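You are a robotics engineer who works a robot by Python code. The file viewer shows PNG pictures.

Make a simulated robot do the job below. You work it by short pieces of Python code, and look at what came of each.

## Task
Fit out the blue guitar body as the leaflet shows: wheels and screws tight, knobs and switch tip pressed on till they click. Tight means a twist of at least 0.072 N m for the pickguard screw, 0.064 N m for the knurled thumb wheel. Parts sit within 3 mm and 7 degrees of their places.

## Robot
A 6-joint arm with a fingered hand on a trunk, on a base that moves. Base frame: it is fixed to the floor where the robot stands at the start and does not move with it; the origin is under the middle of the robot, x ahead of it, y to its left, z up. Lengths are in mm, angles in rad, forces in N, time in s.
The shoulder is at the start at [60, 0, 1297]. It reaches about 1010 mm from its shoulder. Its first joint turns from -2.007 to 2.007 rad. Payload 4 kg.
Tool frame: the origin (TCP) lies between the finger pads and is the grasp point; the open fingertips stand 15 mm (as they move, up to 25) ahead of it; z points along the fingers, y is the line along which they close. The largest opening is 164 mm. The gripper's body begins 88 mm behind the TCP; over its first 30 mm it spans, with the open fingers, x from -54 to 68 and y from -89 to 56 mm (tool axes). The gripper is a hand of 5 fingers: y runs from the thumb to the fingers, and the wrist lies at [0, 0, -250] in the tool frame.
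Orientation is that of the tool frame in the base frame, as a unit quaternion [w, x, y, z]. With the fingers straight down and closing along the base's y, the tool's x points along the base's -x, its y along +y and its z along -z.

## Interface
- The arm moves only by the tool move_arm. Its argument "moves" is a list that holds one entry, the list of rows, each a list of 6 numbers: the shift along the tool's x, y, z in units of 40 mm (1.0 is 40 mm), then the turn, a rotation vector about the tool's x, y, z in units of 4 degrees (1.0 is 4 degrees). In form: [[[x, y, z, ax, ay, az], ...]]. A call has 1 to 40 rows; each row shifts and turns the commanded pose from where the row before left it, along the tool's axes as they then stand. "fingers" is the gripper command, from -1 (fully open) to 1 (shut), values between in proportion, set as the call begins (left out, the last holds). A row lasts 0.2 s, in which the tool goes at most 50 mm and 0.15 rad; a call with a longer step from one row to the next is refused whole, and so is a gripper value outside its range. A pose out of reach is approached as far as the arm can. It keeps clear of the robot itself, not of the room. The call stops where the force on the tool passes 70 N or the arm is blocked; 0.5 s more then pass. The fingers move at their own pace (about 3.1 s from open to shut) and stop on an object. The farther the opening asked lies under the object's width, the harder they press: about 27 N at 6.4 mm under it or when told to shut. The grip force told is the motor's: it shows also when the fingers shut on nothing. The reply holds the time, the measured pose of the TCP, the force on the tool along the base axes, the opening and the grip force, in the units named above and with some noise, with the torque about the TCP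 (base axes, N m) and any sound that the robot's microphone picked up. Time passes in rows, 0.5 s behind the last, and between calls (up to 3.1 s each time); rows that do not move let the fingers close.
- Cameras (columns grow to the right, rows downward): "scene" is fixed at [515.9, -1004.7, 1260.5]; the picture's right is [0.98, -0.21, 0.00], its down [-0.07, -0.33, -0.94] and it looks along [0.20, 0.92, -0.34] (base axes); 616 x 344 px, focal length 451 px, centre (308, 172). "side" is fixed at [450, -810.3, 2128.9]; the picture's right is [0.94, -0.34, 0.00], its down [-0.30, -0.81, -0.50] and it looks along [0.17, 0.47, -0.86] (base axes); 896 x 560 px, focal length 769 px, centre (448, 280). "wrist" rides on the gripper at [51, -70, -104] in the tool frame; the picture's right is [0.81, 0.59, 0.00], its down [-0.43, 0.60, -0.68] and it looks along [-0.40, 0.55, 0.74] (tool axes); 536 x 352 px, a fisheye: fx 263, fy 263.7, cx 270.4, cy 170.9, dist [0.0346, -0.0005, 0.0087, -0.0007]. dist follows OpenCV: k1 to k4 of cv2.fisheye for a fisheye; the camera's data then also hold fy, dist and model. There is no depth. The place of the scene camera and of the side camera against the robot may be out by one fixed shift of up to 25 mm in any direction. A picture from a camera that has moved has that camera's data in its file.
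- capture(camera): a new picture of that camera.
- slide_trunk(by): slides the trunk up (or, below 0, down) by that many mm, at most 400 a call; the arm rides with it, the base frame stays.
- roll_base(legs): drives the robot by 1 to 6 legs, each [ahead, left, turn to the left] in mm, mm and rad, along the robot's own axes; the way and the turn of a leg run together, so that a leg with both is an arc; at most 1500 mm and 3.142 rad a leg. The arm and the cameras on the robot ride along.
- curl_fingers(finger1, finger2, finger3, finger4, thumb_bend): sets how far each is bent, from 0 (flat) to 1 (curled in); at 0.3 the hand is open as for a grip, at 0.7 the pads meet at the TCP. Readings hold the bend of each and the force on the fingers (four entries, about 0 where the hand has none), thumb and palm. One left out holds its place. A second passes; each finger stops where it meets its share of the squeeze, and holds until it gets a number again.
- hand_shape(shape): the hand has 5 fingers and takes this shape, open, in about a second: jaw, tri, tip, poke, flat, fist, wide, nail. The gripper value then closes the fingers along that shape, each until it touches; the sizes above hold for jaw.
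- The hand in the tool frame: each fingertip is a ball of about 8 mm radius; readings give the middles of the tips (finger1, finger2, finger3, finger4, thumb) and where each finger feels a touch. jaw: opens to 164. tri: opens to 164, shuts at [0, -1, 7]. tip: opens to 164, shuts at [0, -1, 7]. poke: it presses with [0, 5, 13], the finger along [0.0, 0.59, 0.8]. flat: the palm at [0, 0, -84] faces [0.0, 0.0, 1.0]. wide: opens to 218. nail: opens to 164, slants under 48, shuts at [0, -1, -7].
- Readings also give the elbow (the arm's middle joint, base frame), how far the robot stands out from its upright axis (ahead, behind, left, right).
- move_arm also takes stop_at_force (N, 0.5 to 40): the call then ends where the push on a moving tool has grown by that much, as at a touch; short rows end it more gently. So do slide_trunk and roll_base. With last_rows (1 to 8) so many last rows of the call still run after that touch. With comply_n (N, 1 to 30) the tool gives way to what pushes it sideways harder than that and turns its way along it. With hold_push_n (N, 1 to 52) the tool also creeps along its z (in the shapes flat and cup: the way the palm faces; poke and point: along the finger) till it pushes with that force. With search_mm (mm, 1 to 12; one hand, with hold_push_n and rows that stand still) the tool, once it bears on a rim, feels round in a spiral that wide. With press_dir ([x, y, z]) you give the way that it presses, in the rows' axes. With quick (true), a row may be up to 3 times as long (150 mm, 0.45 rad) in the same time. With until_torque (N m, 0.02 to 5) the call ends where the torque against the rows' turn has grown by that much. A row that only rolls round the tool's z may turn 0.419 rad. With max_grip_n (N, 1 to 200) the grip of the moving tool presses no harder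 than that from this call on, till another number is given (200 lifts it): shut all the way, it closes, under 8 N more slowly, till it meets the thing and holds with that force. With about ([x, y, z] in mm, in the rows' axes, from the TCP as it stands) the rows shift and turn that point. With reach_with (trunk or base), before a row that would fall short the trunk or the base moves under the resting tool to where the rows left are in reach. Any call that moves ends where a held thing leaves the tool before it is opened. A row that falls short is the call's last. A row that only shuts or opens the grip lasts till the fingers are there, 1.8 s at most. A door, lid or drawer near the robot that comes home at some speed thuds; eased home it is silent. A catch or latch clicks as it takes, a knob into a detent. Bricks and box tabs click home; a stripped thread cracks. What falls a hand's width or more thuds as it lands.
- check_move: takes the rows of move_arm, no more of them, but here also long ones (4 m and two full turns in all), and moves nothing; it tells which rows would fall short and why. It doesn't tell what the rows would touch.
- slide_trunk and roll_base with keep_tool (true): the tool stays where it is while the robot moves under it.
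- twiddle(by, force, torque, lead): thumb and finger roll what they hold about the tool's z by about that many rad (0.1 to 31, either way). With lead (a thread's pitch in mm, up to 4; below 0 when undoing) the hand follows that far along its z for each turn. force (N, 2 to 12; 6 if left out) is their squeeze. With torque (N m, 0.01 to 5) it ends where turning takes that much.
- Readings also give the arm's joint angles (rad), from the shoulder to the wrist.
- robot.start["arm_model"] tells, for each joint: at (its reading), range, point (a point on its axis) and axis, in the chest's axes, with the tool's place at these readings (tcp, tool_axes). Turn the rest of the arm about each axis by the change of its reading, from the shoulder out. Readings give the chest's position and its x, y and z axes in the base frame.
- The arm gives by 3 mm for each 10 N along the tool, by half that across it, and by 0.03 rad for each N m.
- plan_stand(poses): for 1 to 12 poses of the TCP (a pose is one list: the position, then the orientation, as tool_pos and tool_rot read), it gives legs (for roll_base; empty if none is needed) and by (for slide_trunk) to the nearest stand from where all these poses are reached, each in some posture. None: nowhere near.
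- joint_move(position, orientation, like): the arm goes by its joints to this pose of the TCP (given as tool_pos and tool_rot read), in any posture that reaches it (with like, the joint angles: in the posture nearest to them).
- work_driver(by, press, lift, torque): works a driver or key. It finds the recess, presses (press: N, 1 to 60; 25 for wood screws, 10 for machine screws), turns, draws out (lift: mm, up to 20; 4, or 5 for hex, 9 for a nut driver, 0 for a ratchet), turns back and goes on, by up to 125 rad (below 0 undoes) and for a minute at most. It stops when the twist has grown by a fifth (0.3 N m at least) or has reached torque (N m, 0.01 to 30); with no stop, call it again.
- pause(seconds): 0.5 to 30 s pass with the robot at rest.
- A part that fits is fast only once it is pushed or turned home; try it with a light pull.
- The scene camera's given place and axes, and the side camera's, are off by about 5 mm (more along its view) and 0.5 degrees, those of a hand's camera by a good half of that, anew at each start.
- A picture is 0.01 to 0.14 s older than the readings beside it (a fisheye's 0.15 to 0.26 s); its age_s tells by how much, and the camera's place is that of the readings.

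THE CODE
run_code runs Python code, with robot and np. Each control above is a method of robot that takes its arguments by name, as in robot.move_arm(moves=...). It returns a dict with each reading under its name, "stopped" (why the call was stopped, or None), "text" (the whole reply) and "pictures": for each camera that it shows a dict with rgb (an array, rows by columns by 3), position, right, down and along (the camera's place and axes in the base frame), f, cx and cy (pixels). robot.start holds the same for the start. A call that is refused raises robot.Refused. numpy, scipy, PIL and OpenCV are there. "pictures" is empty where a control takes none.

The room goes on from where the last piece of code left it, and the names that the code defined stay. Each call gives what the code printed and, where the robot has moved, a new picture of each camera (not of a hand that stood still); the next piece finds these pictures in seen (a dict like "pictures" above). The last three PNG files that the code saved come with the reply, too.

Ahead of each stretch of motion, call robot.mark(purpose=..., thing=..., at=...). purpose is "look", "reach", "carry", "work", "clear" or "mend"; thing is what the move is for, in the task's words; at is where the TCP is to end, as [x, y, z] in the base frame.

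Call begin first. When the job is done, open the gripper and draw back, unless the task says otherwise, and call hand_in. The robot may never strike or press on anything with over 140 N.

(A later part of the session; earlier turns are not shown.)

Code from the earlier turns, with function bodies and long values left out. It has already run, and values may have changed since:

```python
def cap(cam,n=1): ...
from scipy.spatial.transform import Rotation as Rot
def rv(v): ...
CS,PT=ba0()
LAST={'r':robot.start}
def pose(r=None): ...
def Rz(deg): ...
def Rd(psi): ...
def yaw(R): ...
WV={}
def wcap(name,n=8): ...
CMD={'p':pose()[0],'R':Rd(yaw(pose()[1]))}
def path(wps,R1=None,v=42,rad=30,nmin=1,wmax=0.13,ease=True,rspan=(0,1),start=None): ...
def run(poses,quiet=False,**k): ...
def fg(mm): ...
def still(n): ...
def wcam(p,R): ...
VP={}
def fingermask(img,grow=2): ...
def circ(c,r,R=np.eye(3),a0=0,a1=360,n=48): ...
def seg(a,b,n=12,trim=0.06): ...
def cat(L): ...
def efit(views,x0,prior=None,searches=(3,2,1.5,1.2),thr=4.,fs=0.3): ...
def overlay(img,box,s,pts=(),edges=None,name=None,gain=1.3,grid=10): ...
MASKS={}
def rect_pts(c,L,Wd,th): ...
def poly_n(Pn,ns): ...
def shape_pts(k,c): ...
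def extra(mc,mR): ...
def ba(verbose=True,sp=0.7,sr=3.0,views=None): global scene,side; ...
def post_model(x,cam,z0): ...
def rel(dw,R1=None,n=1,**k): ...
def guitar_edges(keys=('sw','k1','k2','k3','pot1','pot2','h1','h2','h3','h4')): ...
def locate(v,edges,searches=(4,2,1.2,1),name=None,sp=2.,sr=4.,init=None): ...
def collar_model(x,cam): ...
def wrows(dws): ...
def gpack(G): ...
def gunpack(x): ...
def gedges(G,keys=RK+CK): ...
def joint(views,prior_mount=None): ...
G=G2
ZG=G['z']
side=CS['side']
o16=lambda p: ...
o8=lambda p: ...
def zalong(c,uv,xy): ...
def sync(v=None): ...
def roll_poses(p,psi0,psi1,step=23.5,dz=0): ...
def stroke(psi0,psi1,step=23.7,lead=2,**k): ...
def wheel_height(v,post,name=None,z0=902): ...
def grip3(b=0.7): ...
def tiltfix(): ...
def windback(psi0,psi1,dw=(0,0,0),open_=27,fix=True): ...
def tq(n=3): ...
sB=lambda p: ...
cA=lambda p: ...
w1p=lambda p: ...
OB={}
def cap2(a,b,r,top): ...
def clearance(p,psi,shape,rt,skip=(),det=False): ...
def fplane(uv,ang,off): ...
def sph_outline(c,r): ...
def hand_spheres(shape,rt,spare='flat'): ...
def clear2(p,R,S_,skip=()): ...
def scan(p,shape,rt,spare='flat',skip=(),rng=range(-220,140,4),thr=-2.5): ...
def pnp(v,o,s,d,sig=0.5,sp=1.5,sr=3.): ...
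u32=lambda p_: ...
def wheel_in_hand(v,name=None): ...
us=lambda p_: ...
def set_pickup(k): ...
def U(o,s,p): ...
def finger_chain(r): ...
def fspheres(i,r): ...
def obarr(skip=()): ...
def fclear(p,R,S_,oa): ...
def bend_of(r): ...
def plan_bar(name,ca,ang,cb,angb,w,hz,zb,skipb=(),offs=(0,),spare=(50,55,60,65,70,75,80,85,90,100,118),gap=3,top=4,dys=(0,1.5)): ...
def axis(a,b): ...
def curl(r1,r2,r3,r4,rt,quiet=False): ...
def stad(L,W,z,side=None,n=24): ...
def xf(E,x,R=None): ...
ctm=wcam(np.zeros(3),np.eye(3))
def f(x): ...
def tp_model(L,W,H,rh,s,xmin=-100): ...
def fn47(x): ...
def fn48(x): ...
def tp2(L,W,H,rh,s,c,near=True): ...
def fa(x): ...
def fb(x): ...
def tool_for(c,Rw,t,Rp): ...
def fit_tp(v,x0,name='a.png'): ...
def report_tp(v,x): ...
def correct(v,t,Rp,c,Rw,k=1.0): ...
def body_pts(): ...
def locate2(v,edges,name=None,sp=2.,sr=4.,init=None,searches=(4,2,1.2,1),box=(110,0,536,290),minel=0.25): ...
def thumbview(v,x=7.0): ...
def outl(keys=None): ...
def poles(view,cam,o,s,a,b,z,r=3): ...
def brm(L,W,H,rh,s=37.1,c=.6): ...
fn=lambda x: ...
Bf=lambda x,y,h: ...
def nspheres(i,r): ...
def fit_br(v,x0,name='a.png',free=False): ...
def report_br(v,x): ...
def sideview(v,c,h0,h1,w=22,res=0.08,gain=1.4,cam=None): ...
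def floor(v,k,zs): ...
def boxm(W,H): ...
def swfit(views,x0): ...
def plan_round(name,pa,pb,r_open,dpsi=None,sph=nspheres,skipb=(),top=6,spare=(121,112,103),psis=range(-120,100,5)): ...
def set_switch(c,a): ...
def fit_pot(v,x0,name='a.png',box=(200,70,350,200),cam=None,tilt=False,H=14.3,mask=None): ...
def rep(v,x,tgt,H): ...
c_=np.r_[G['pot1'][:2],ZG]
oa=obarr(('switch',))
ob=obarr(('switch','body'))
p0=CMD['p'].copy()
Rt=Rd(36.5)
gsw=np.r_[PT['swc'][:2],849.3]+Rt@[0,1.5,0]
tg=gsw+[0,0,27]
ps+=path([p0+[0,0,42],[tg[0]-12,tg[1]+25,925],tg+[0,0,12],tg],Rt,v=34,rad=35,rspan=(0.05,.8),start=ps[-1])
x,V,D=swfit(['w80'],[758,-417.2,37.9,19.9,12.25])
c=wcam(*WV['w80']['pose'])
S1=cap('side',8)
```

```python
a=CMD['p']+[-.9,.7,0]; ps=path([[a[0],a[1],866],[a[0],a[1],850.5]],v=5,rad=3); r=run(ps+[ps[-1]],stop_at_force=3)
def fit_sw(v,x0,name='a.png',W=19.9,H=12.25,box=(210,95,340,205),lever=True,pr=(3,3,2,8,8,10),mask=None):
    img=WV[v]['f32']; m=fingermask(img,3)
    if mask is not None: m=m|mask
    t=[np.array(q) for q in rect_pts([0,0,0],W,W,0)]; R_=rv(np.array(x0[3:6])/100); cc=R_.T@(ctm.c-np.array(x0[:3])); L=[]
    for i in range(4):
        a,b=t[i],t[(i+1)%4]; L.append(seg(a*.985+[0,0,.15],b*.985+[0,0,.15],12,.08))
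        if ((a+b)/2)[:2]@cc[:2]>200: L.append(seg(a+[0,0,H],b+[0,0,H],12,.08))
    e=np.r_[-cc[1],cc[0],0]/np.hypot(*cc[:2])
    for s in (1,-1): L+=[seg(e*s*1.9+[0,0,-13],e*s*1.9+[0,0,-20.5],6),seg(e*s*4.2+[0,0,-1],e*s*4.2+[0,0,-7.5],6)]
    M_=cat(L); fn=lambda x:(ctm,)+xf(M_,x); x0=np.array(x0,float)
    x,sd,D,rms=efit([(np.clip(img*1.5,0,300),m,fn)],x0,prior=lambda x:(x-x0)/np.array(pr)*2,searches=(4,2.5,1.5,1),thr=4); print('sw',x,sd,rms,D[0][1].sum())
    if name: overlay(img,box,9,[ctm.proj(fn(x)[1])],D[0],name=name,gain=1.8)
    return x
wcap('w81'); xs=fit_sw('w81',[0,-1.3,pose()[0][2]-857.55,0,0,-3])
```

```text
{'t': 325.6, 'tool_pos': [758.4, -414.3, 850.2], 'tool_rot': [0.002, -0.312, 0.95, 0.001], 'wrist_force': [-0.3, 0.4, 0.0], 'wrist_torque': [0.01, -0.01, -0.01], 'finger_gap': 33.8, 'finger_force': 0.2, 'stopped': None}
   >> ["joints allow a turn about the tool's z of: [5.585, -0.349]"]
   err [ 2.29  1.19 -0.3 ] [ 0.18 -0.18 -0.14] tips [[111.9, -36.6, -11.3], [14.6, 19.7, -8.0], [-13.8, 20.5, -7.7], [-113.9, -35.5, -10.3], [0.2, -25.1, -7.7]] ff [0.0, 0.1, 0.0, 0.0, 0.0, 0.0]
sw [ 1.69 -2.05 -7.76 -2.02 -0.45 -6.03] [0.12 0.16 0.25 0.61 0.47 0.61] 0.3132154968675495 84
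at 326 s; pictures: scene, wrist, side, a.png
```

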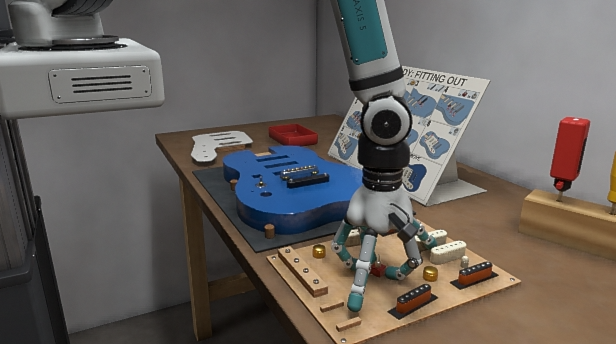

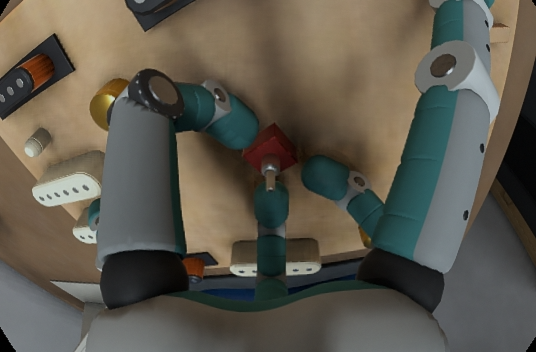

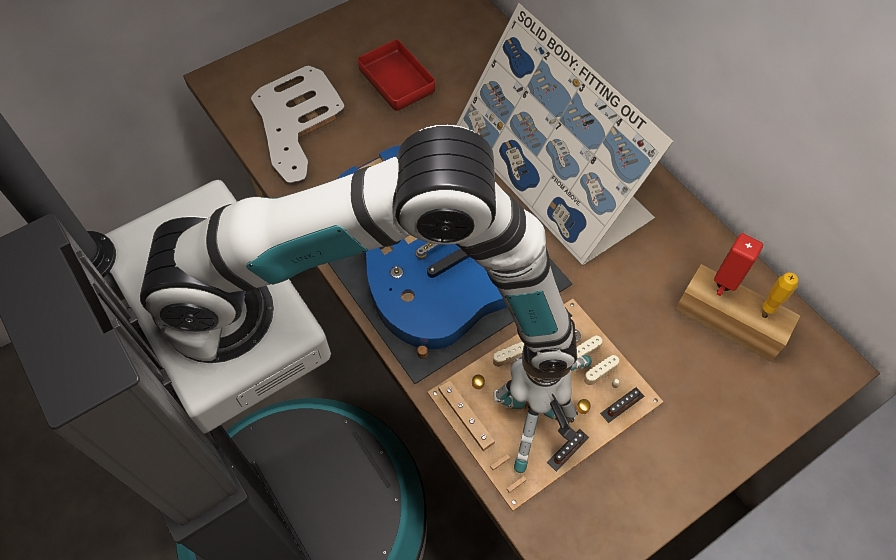

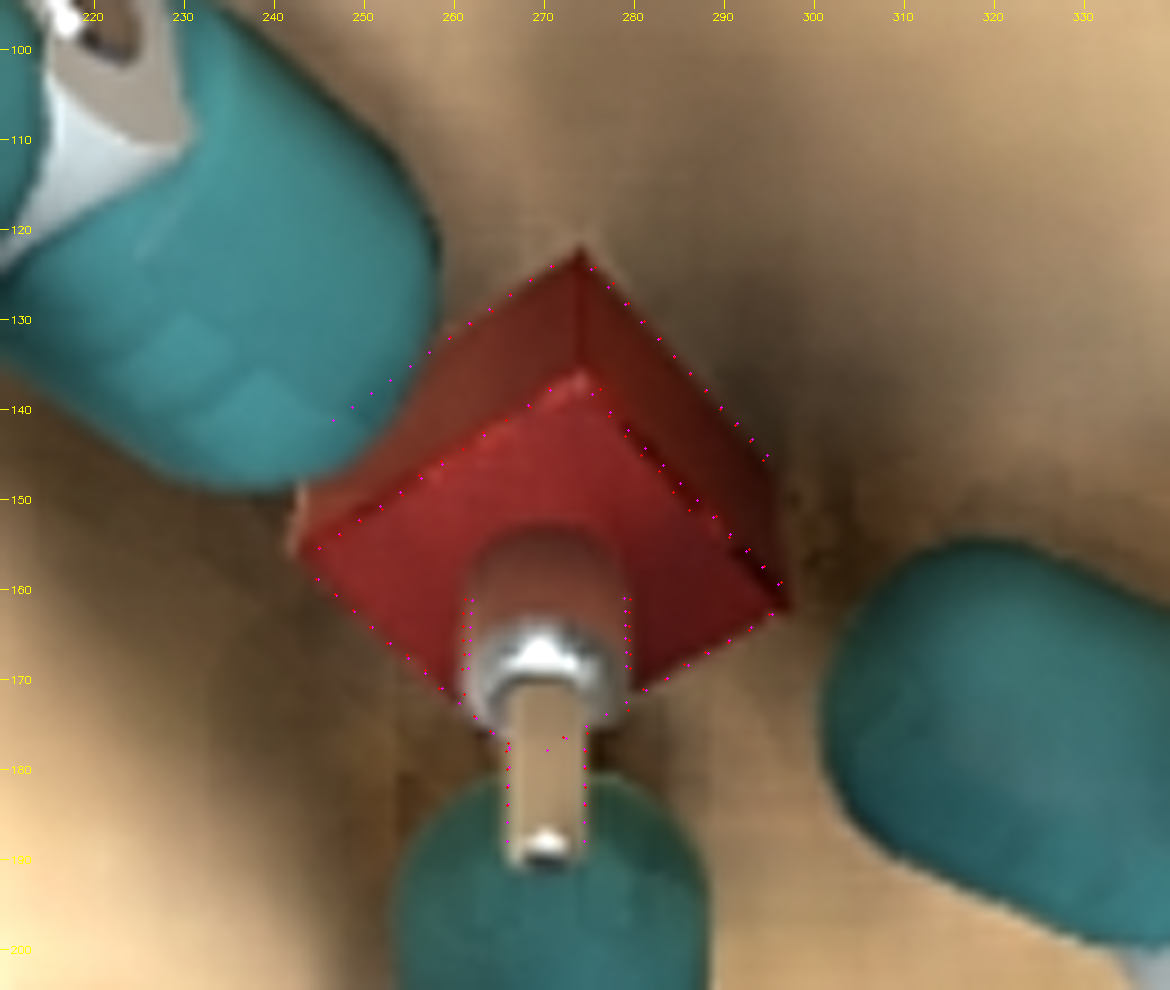

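```python
a=CMD['p']+[-.6,-.6,-1.0]
r=run(path([a],nmin=2)+[(a,CMD['R'])]*2,fingers=1,max_grip_n=7)
r=curl(0,None,None,0,None)
robot.mark(purpose='carry',thing='red switch',at=[G['sw'][0],G['sw'][1],891.5])
r=run(path([CMD['p']+[0,0,14]],v=7),max_grip_n=200)
wcap('w82'); xs=fit_sw('w82',[0.5,-1.3,-8.8,0,0,-3])
```

```text
{'t': 327.7, 'tool_pos': [757.1, -415.2, 852.1], 'tool_rot': [0.003, -0.313, 0.95, -0.002], 'wrist_force': [0.3, -0.3, 4.5], 'wrist_torque': [-0.16, -0.08, 0.01], 'finger_gap': 20.3, 'finger_force': 6.7, 'stopped': None}
   >> ['mean force: [-0.1, -0.38, 3.1]', 'touch: [[100.7, -32.6, 5.0], [10.3, 7.6, -6.0], [-8.2, 9.0, -7.9], [-99.2, -31.8, 6.0], [0.8, -11.9, -8.2]]', "joints allow a turn about the tool's z of: [5.585, -0.349]"]
   err [1.59 0.89 2.6 ] [-0.11 -0.4  -0.03] tips [[100.9, -32.9, -0.9], [9.8, 13.9, -7.9], [-9.6, 13.6, -7.5], [-99.8, -31.7, -1.1], [-0.1, -17.9, -8.6]] ff [2.6, 2.4, 3.0, 2.5, 5.4, 0.0]
{'t': 328.6, 'tool_pos': [754.8, -414.5, 849.3], 'tool_rot': [0.001, -0.312, 0.95, 0.001], 'wrist_force': [0.9, 0.0, -1.3], 'wrist_torque': [0.02, -0.02, -0.01], 'finger_gap': 94.1, 'finger_force': 6.0, 'stopped': None}
   >> ['mean force: [-0.07, 0.11, 1.28]', 'touch: [-, [10.9, 7.0, -5.8], [-7.9, 8.2, -8.2], -, [0.1, -11.9, -8.1]]']
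   r [113.34  17.01  16.65 112.97  17.9 ] z [-6.4 -7.9 -7.5 -5.8 -8.6] ff [0.1, 3.0, 3.0, 0.0, 5.9, 0.0] [0.1, 0.72, 0.72, 0.11, 0.59]
{'t': 329.8, 'tool_pos': [757.1, -414.1, 863.0], 'tool_rot': [0.001, -0.312, 0.95, 0.001], 'wrist_force': [0.6, 0.7, -0.1], 'wrist_torque': [-0.02, 0.04, 0.0], 'finger_gap': 97.2, 'finger_force': 5.9, 'stopped': None}
   >> ['touch: [-, [9.3, 6.5, -5.7], [-7.6, 8.4, -7.5], -, [0.0, -12.7, -7.9]]', "joints allow a turn about the tool's z of: [5.585, -0.349]"]
   err [ 1.59  1.99 -0.5 ] [ 0.14 -0.07 -0.14] tips [[110.8, -35.6, -9.4], [9.8, 13.9, -7.9], [-9.6, 13.6, -7.5], [-110.7, -36.0, -9.7], [-0.1, -17.9, -8.6]] ff [0.1, 3.0, 3.0, 0.0, 6.0, 0.1]
sw [ 1.41 -0.52 -9.72 -0.72 -4.35 -5.61] [0.14 0.22 0.33 0.88 0.51 0.7 ] 0.2981400040557974 54
at 330 s; pictures: scene, wrist, side, a.png
```

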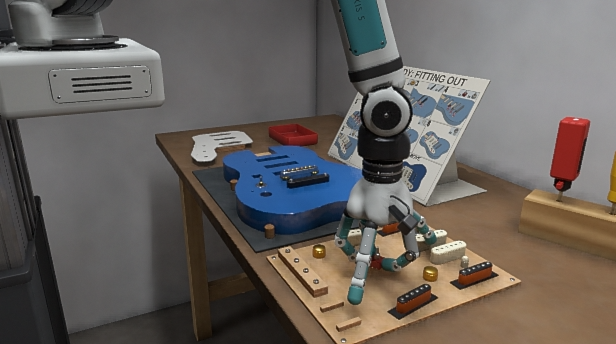

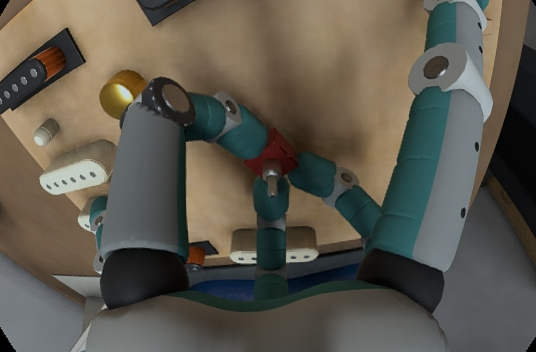

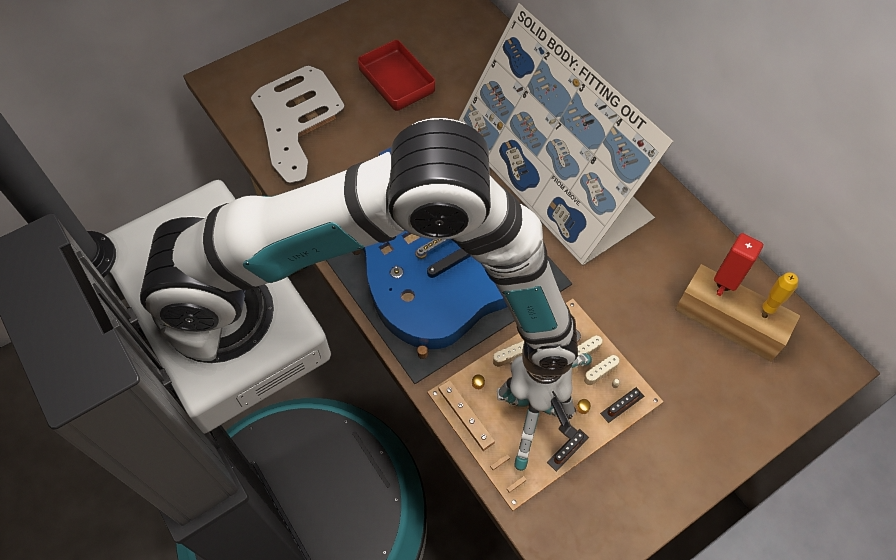

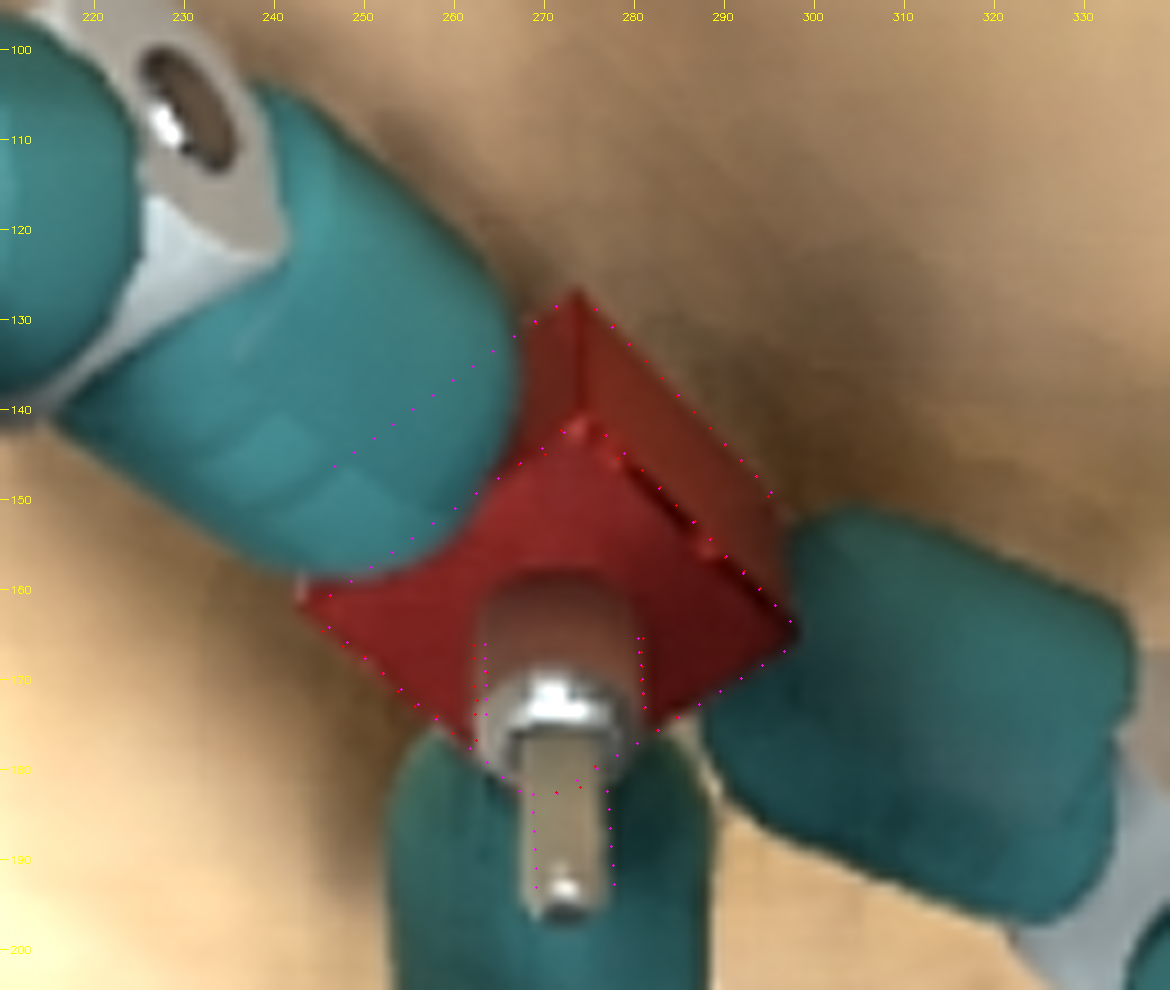

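```python
thb=np.degrees(G['th']); Rws=Rd(thb-90)
xx=xs.copy(); xx[3:5]*=.6
pt,Rt=tool_for([G['sw'][0],G['sw'][1],ZG+12.25+7],Rws,xx[:3],rv(xx[3:]/100)); print(pt,yaw(Rt))
p0=CMD['p'].copy(); ps=path([[p0[0]-3,p0[1]+5,935],[pt[0]+4,pt[1]-10,938],pt+[0,0,6],pt],Rt,v=36,rad=35,rspan=(.12,.85))
r=run(ps+[ps[-1]])
wcap('w83',12); xs=fit_sw('w83',xs); MASKS['w83']=fingermask(WV['w83']['f32'])
KS=['k1','k2','k3','pot2','h1']
locate2('w83',gedges(G,KS+['sw']),name='b.png')
def rep_sw(v,x):
    p,R=VP[v]; Rw=R@rv(x[3:6]/100); b=p+R@x[:3]+Rw@[0,0,12.25]; print('bottom',b,'off',b[:2]-np.array(G['sw'][:2]),'rot',np.degrees(Rot.from_matrix(Rw@Rws.T).as_rotvec())); return b
b=rep_sw('w83',xs)
```

```text
[607.96 -47.18 899.6 ] -78.79091701754571
{'t': 335.9, 'tool_pos': [608.0, -47.0, 898.4], 'tool_rot': [-0.012, 0.633, 0.774, 0.006], 'wrist_force': [-0.4, 0.7, 0.4], 'wrist_torque': [0.01, -0.01, 0.03], 'finger_gap': 97.2, 'finger_force': 6.0, 'stopped': None}
   >> ['touch: [-, [9.5, 7.5, -6.0], [-7.8, 8.0, -8.2], -, [0.1, -12.5, -8.0]]', "joints allow a turn about the tool's z of: [2.793, -3.316]"]
   err [ 0.04  0.18 -1.2 ] [0.   0.05 0.24] tips [[110.8, -35.6, -9.4], [9.8, 13.9, -7.9], [-9.6, 13.6, -7.5], [-110.7, -36.0, -9.7], [-0.1, -17.9, -8.6]] ff [0.1, 3.0, 3.0, 0.0, 5.9, 0.0]
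sw [  1.12  -1.   -10.32   6.87   3.47  -3.51] [0.14 0.21 0.31 0.85 0.54 0.71] 0.28985245375073226 51
locate w83 [ 0.84 -1.18  0.32  0.93  0.43  3.33] [0.13 0.06 0.16 1.08 1.18 0.84] rms 0.33 n 100
bottom [606.7  -47.01 896.88] off [-0.57 -0.87] rot [ 2.5   4.95 -0.73]
at 336 s; pictures: scene, wrist, side, a.png, b.png
```

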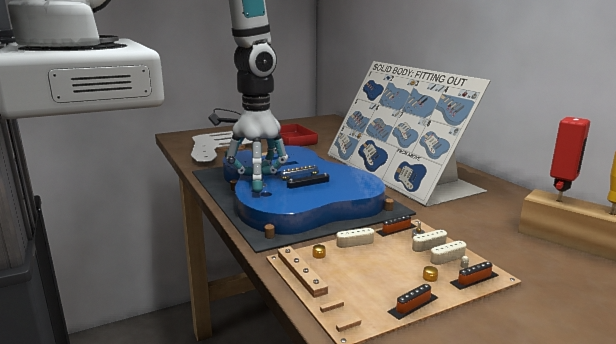

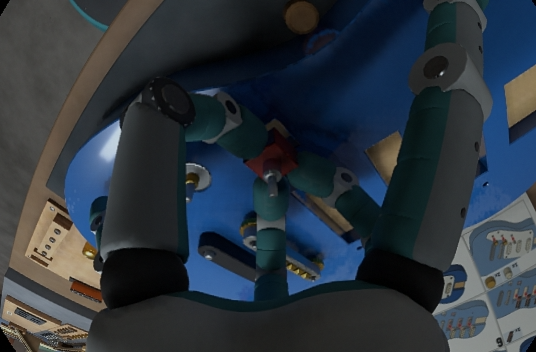

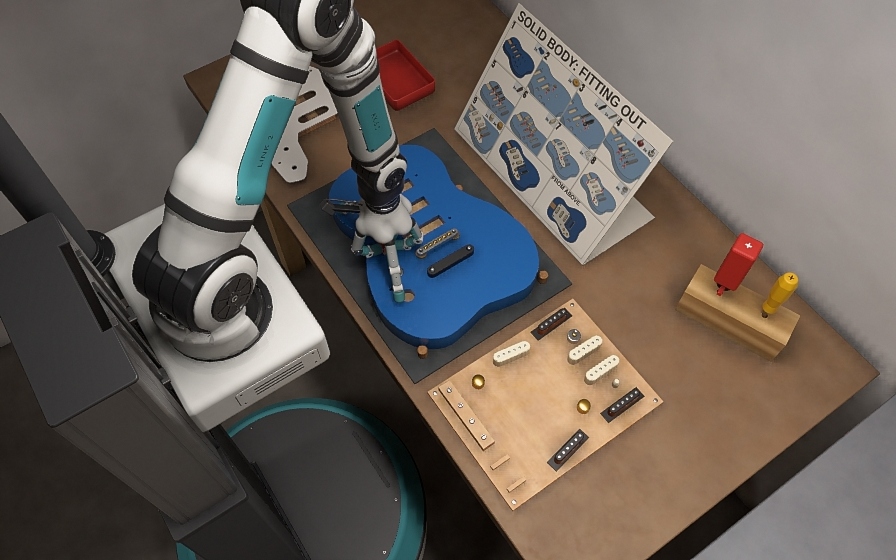

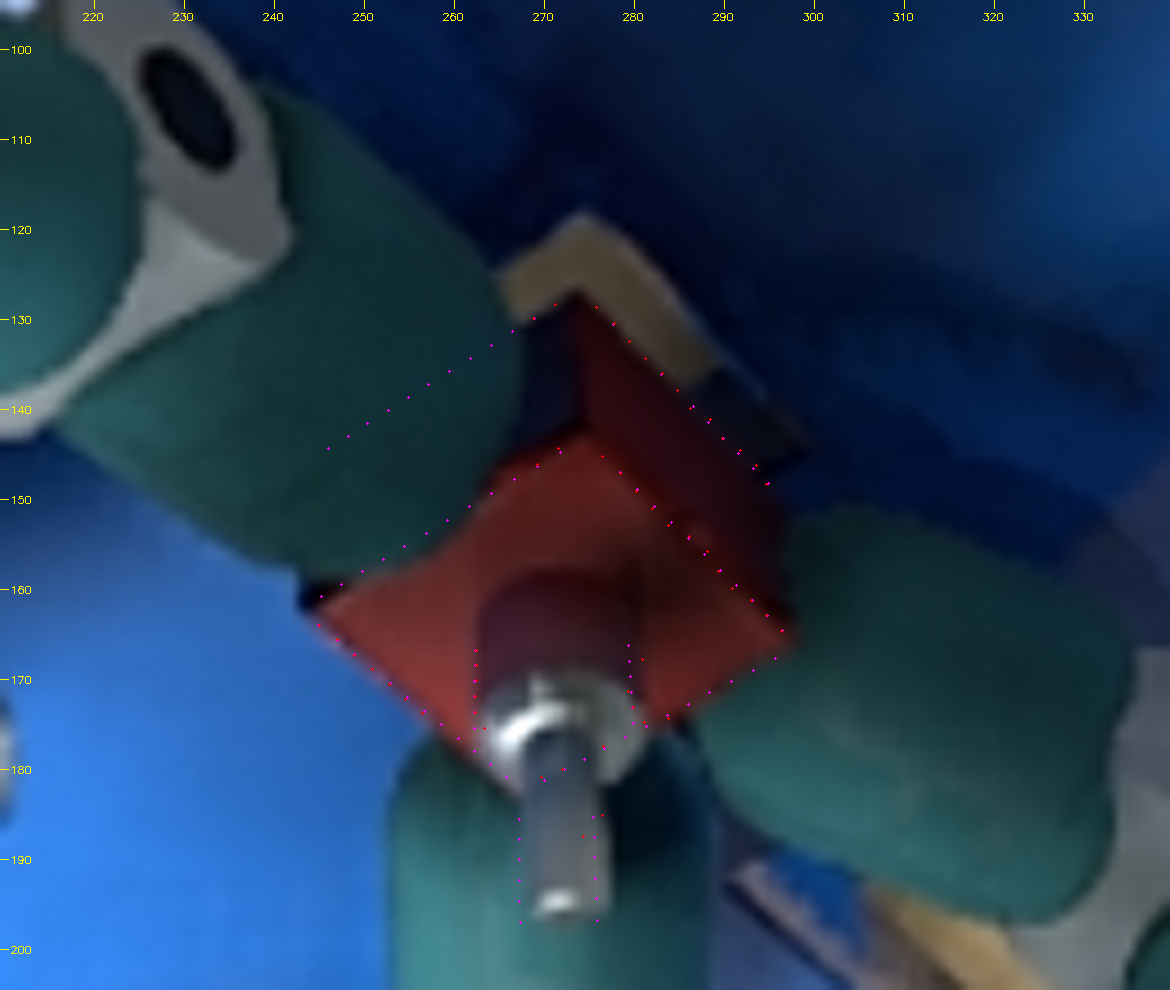

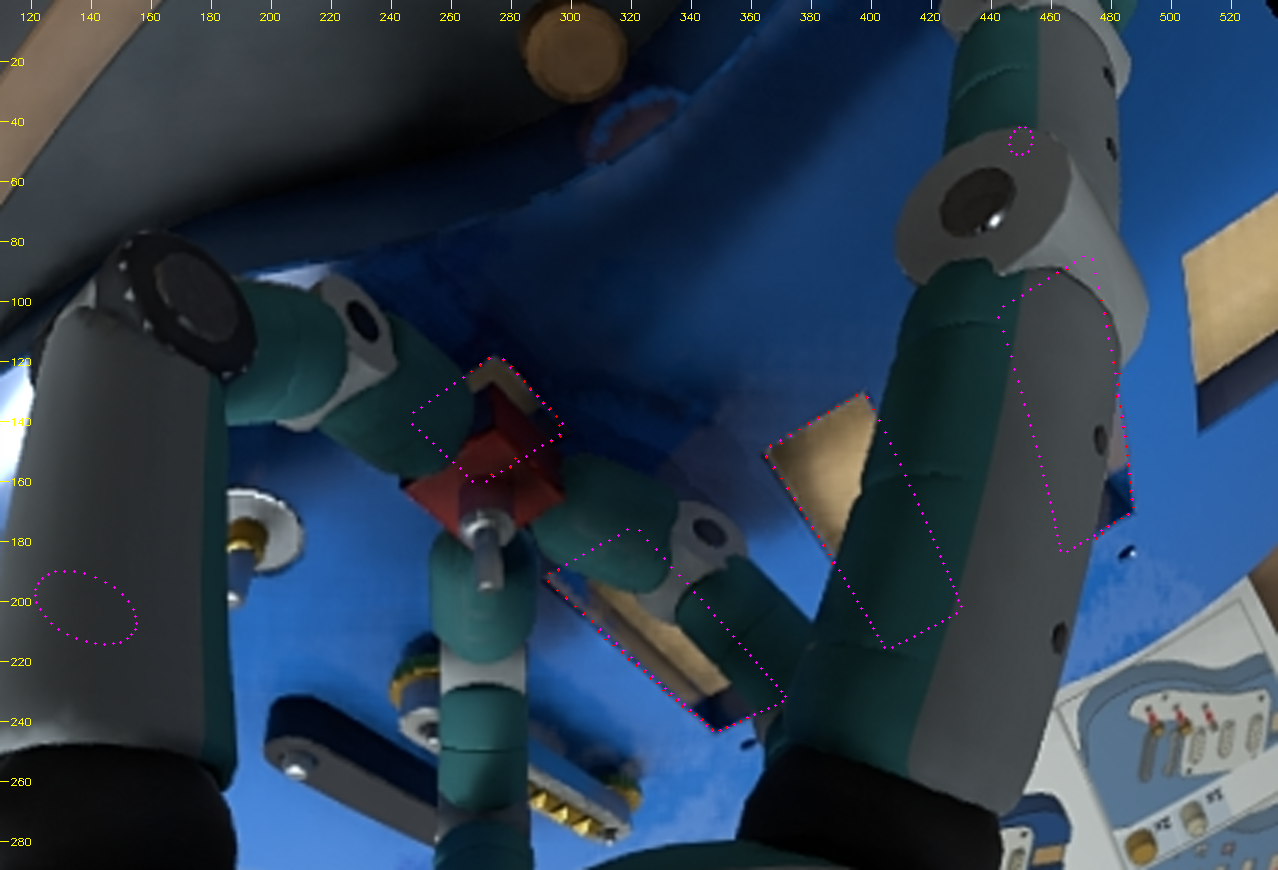

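```python
x1=np.array([1.41,-0.52,-9.72,-0.72,-4.35,-5.61]); b1=rep_sw('w83',x1); xs=(x1*.6+xs*.4); b=rep_sw('w83',xs)
d=np.r_[-(b[:2]-np.array(G['sw'][:2]))*.7,-4.2]
ps=path([CMD['p']+d],Rz(1.0)@CMD['R'],v=2); r=run(ps+[ps[-1]],stop_at_force=2.5)
wcap('w84',12); MASKS['w84']=fingermask(WV['w84']['f32']); locate2('w84',gedges(G,KS+['sw'])); b=rep_sw('w84',xs)
def sw_over(v,x,name='a.png'):
    bot=xf(poly_n([np.array(q)+[0,0,12.25] for q in rect_pts([0,0,0],19.9,19.9,0)],(14,14)),x)[0]
    overlay(WV[v]['f32'],(230,105,320,185),13,[CS[v].proj(gedges(G,['sw'])[0]),ctm.proj(bot)],name=name,gain=2.6)
sw_over('w84',xs)
```

```text
bottom [608.23 -47.34 896.23] off [ 0.95 -1.2 ] rot [-0.88 -0.31  0.43]
bottom [607.62 -47.21 896.47] off [ 0.34 -1.07] rot [ 0.47  1.79 -0.03]
{'t': 337.3, 'tool_pos': [608.9, -45.1, 895.9], 'tool_rot': [-0.01, 0.628, 0.778, 0.006], 'wrist_force': [0.0, 0.7, -0.9], 'wrist_torque': [0.02, 0.01, 0.0], 'finger_gap': 97.2, 'finger_force': 5.7, 'stopped': None}
   >> ['touch: [-, [10.1, 7.2, -5.6], [-7.7, 7.9, -7.4], -, [0.9, -12.5, -7.6]]', "joints allow a turn about the tool's z of: [2.793, -3.316]"]
   err [1.17 1.33 0.5 ] [-0.14 -0.14 -0.03] tips [[110.8, -35.6, -9.4], [9.8, 13.9, -7.9], [-9.6, 13.6, -7.5], [-110.7, -36.0, -9.7], [-0.1, -17.9, -8.6]] ff [0.0, 3.0, 3.1, 0.1, 5.8, 0.0]
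locate w84 [ 1.39 -1.25 -0.67 -0.37 -4.37  3.55] [0.13 0.07 0.16 1.1  1.17 0.88] rms 0.37 n 97
bottom [609.07 -45.4  892.97] off [1.79 0.73] rot [0.24 1.33 0.71]
at 337 s; pictures: scene, wrist, side, a.png
```

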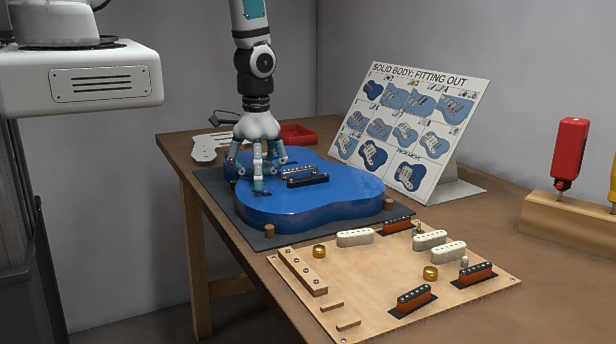

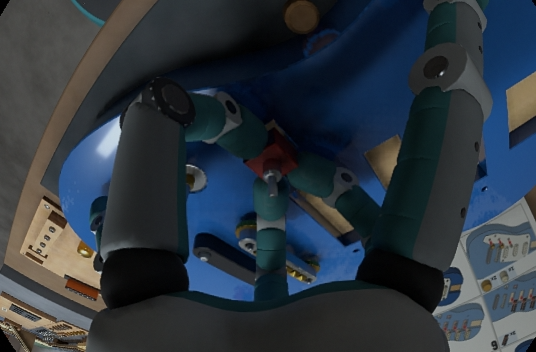

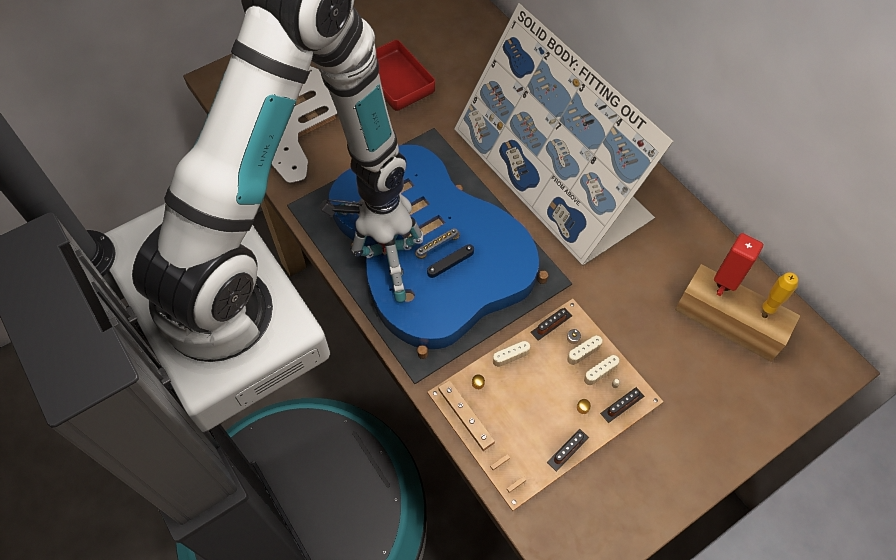

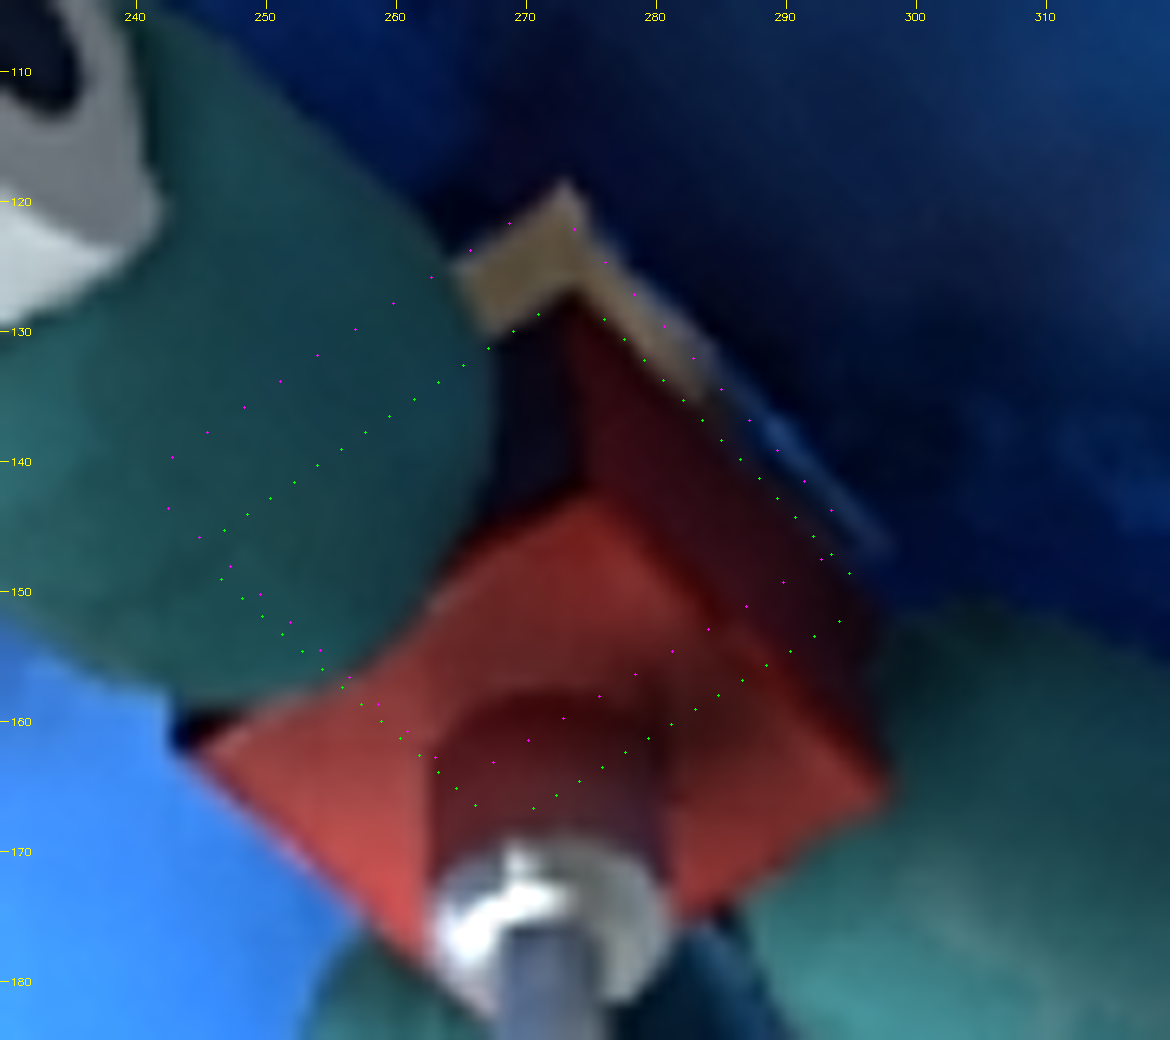

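```python
n_=[84]
def look(keys,fm=True):
    n_[0]+=1; v='w%d'%n_[0]; wcap(v,12)
    if fm: MASKS[v]=fingermask(WV[v]['f32'])
    locate2(v,gedges(G,keys)); return v
ps=path([CMD['p']+[-1.3,-.4,-1.4]],Rz(-.4)@CMD['R'],nmin=2); r=run(ps+[ps[-1]],stop_at_force=2.5)
v=look(KS+['sw']); b=rep_sw(v,xs); sw_over(v,xs)
```

```text
{'t': 338.3, 'tool_pos': [608.1, -46.2, 893.6], 'tool_rot': [-0.009, 0.631, 0.775, 0.005], 'wrist_force': [-0.3, 0.4, 0.0], 'wrist_torque': [-0.01, 0.02, -0.01], 'finger_gap': 97.2, 'finger_force': 5.5, 'stopped': None}
   >> ['touch: [-, [10.0, 6.6, -5.9], [-8.3, 7.5, -8.2], -, [0.4, -11.6, -7.7]]', "joints allow a turn about the tool's z of: [2.793, -3.316]"]
   err [ 1.67  0.63 -0.4 ] [-0.3  -0.15 -0.11] tips [[110.8, -35.6, -9.4], [9.8, 13.9, -7.9], [-9.6, 13.6, -7.5], [-110.7, -36.0, -9.7], [-0.1, -17.9, -8.6]] ff [0.1, 2.9, 2.9, 0.1, 5.9, 0.0]
locate w85 [ 1.67 -0.4  -0.36  0.9  -1.93  2.03] [0.12 0.07 0.14 1.1  1.12 0.86] rms 0.31 n 93
bottom [608.56 -45.65 890.97] off [1.28 0.49] rot [0.16 1.46 0.14]
at 338 s; pictures: scene, wrist, side, a.png
```

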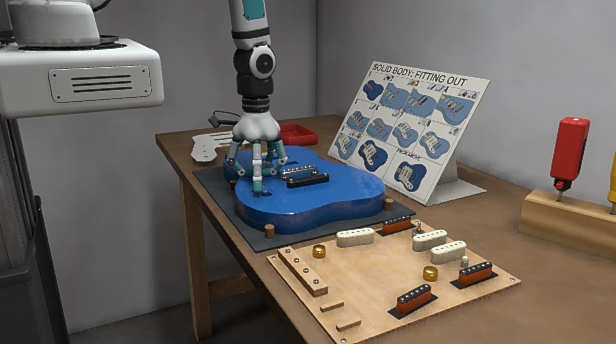

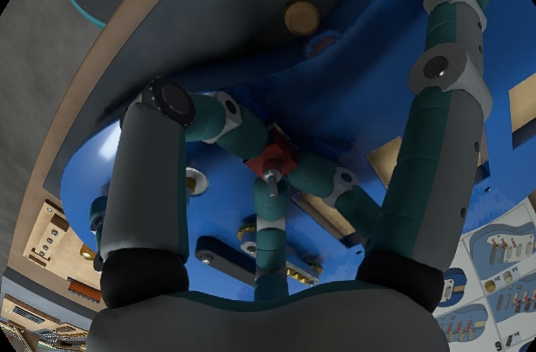

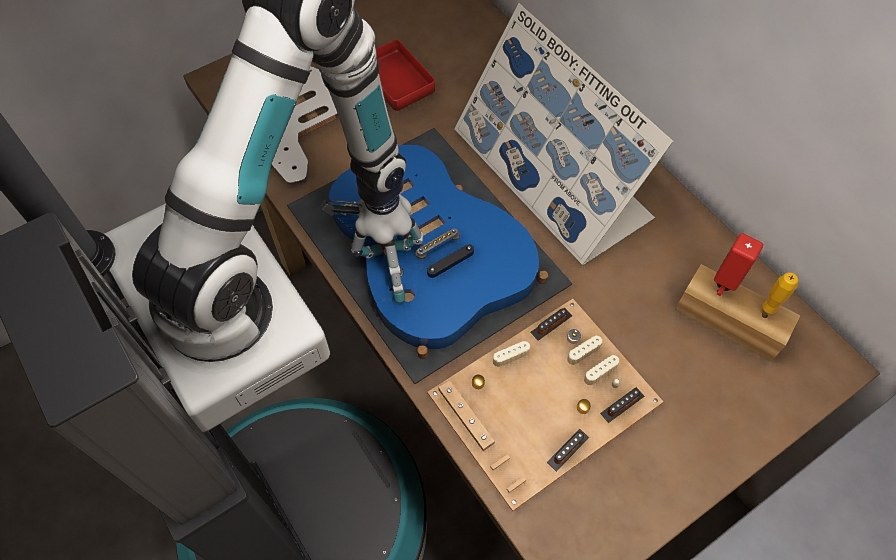

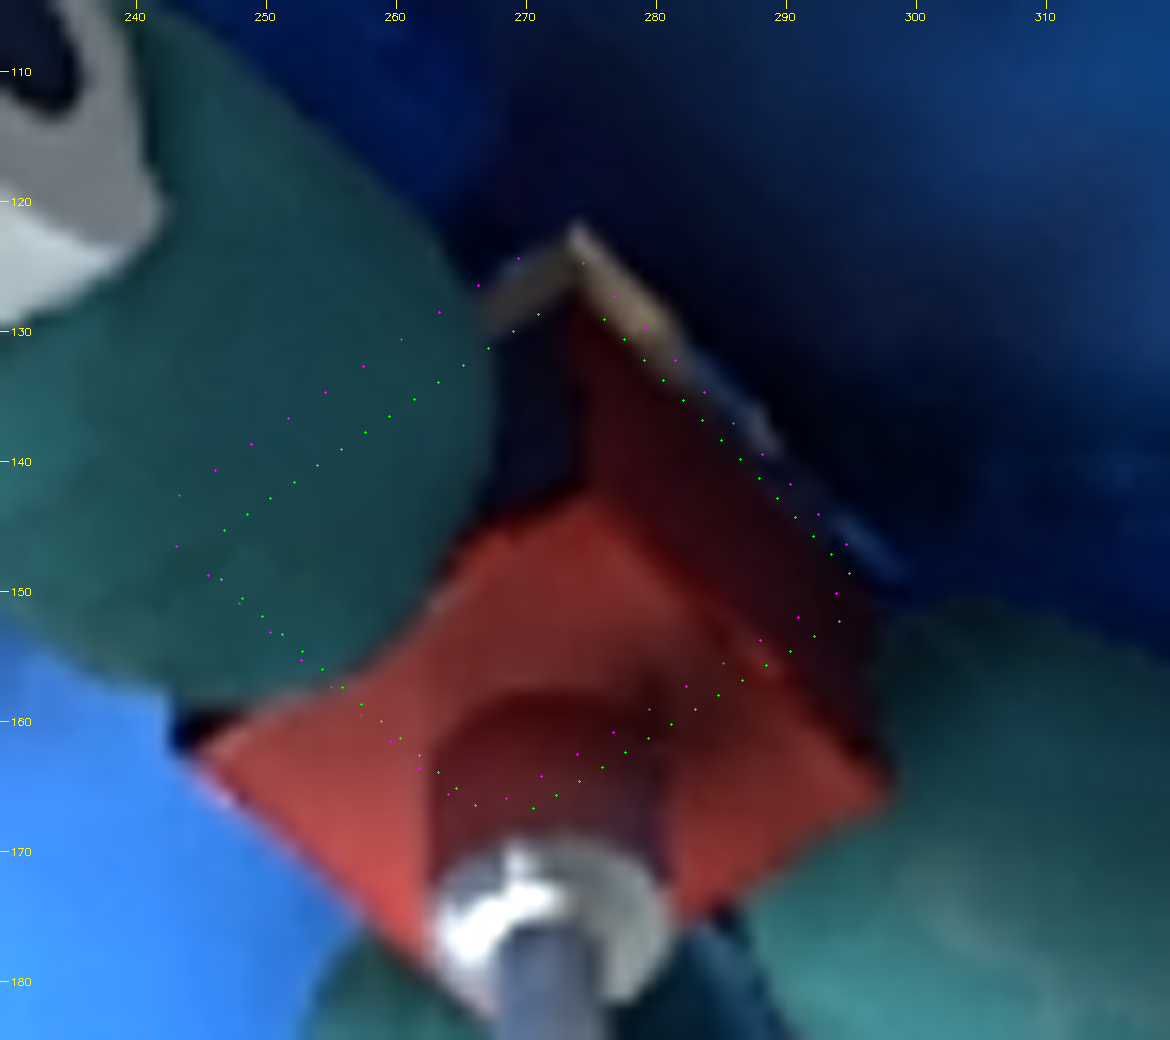

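```python
a=CMD['p']+[-1.2,-.25,-.5]; ps=path([a],nmin=2); ps+=path([a+[-.2,0,-2.6]],v=.8,ease=False,start=ps[-1]); r=run(ps,stop_at_force=2.5)
v=look(KS); b=rep_sw(v,xs); sw_over(v,xs)
```

```text
{'t': 340.0, 'tool_pos': [606.1, -46.1, 891.7], 'tool_rot': [-0.009, 0.631, 0.775, 0.005], 'wrist_force': [-0.1, -0.2, 0.6], 'wrist_torque': [-0.01, 0.01, -0.02], 'finger_gap': 97.2, 'finger_force': 6.4, 'stopped': "stopped in row 6: the force on the tool changed by as much as was asked; the commanded pose now lies on the row's line, as far along as the tool got"}
   >> ['touch: [-, [10.2, 8.2, -4.6], [-7.9, 8.6, -8.2], -, [0.9, -11.6, -7.7]]', "joints allow a turn about the tool's z of: [2.793, -3.316]", "stopped in row 6: the force on the tool changed by as much as was asked; the commanded pose now lies on the row's line, as far along as the tool got"]
   err [0. 0. 0.] [-0.3  -0.15 -0.11] tips [[110.8, -35.6, -9.4], [9.2, 14.1, -7.7], [-9.6, 13.6, -7.5], [-110.7, -36.0, -9.7], [-0.1, -17.9, -8.6]] ff [0.0, 3.3, 3.3, 0.0, 6.2, 0.0]
locate w86 [ 0.68  0.58 -0.2  -1.45 -4.62 -1.81] [0.14 0.1  0.13 1.05 1.14 1.19] rms 0.28 n 85
bottom [605.58 -44.56 889.23] off [-1.7   1.57] rot [ 0.03  1.31 -0.08]
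at 340 s; pictures: scene, wrist, side, a.png
```

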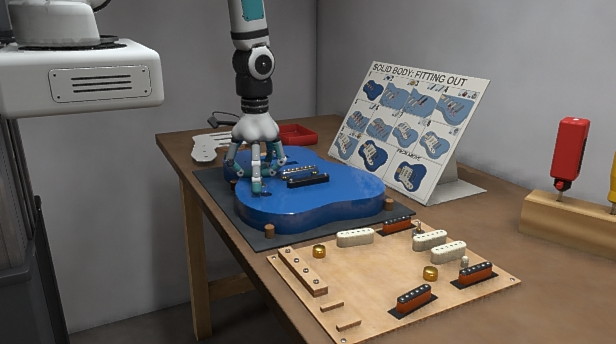

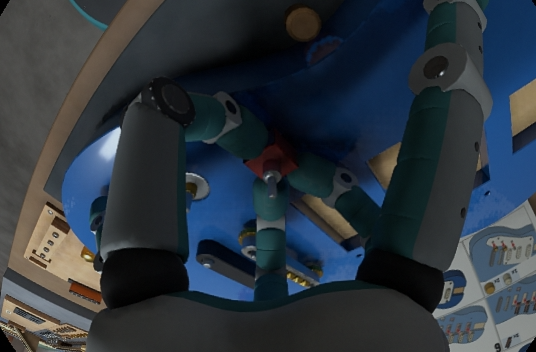

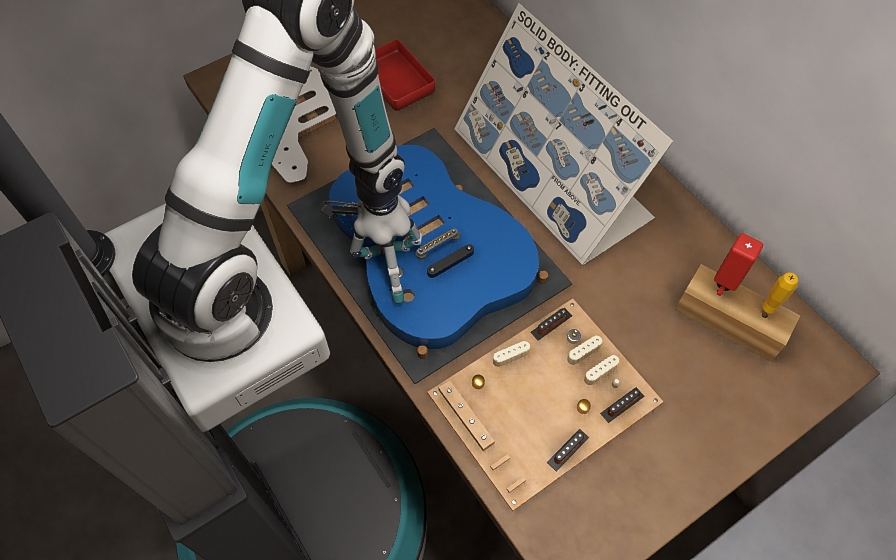

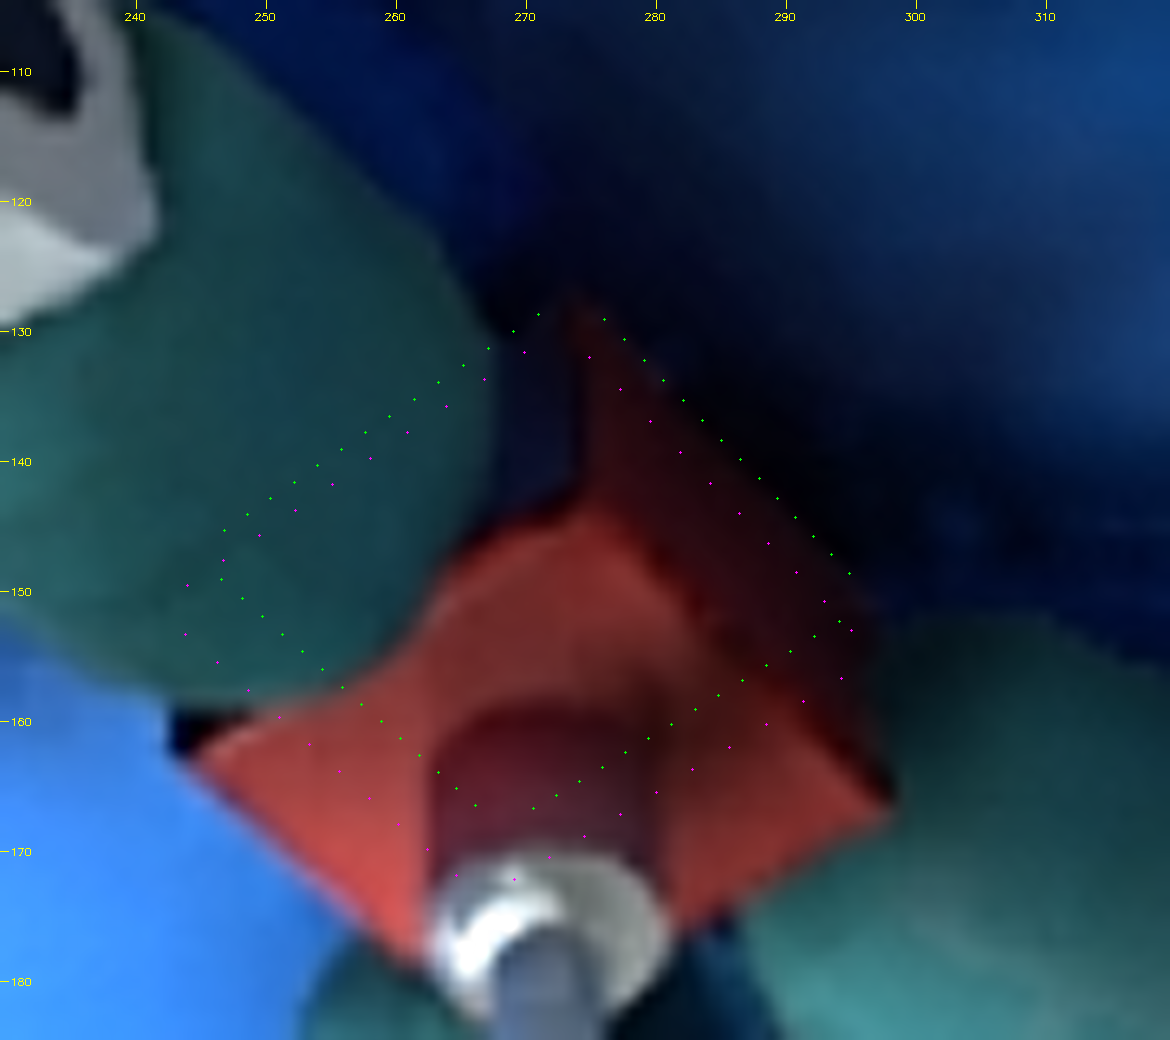

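```python
ps=path([CMD['p']+[1.1,-1.2,-.2]],nmin=3); r=run(ps+[ps[-1]],stop_at_force=4)
v=look(KS); b=rep_sw(v,xs); sw_over(v,xs)
```

```text
{'t': 341.0, 'tool_pos': [607.8, -46.6, 893.5], 'tool_rot': [-0.009, 0.631, 0.775, 0.005], 'wrist_force': [0.7, -0.4, -0.5], 'wrist_torque': [-0.04, 0.0, 0.01], 'finger_gap': 97.2, 'finger_force': 6.0, 'stopped': None}
   >> ['touch: [-, [9.9, 8.2, -4.3], [-8.2, 8.7, -7.7], -, [2.1, -12.3, -8.3]]', "joints allow a turn about the tool's z of: [2.793, -3.316]"]
   err [0.6 0.7 2. ] [-0.3  -0.15 -0.11] tips [[110.8, -35.6, -9.4], [9.4, 14.6, -8.1], [-9.6, 13.6, -7.5], [-110.7, -36.0, -9.7], [-0.1, -17.9, -8.6]] ff [0.0, 2.9, 3.4, 0.0, 6.3, 0.0]
locate w87 [ 0.2   0.71 -1.43 -2.13 -2.   -2.62] [0.13 0.08 0.13 1.03 1.18 1.13] rms 0.27 n 83
bottom [606.79 -44.94 889.81] off [-0.49  1.2 ] rot [-0.01  1.46 -0.13]
at 341 s; pictures: scene, wrist, side, a.png
```

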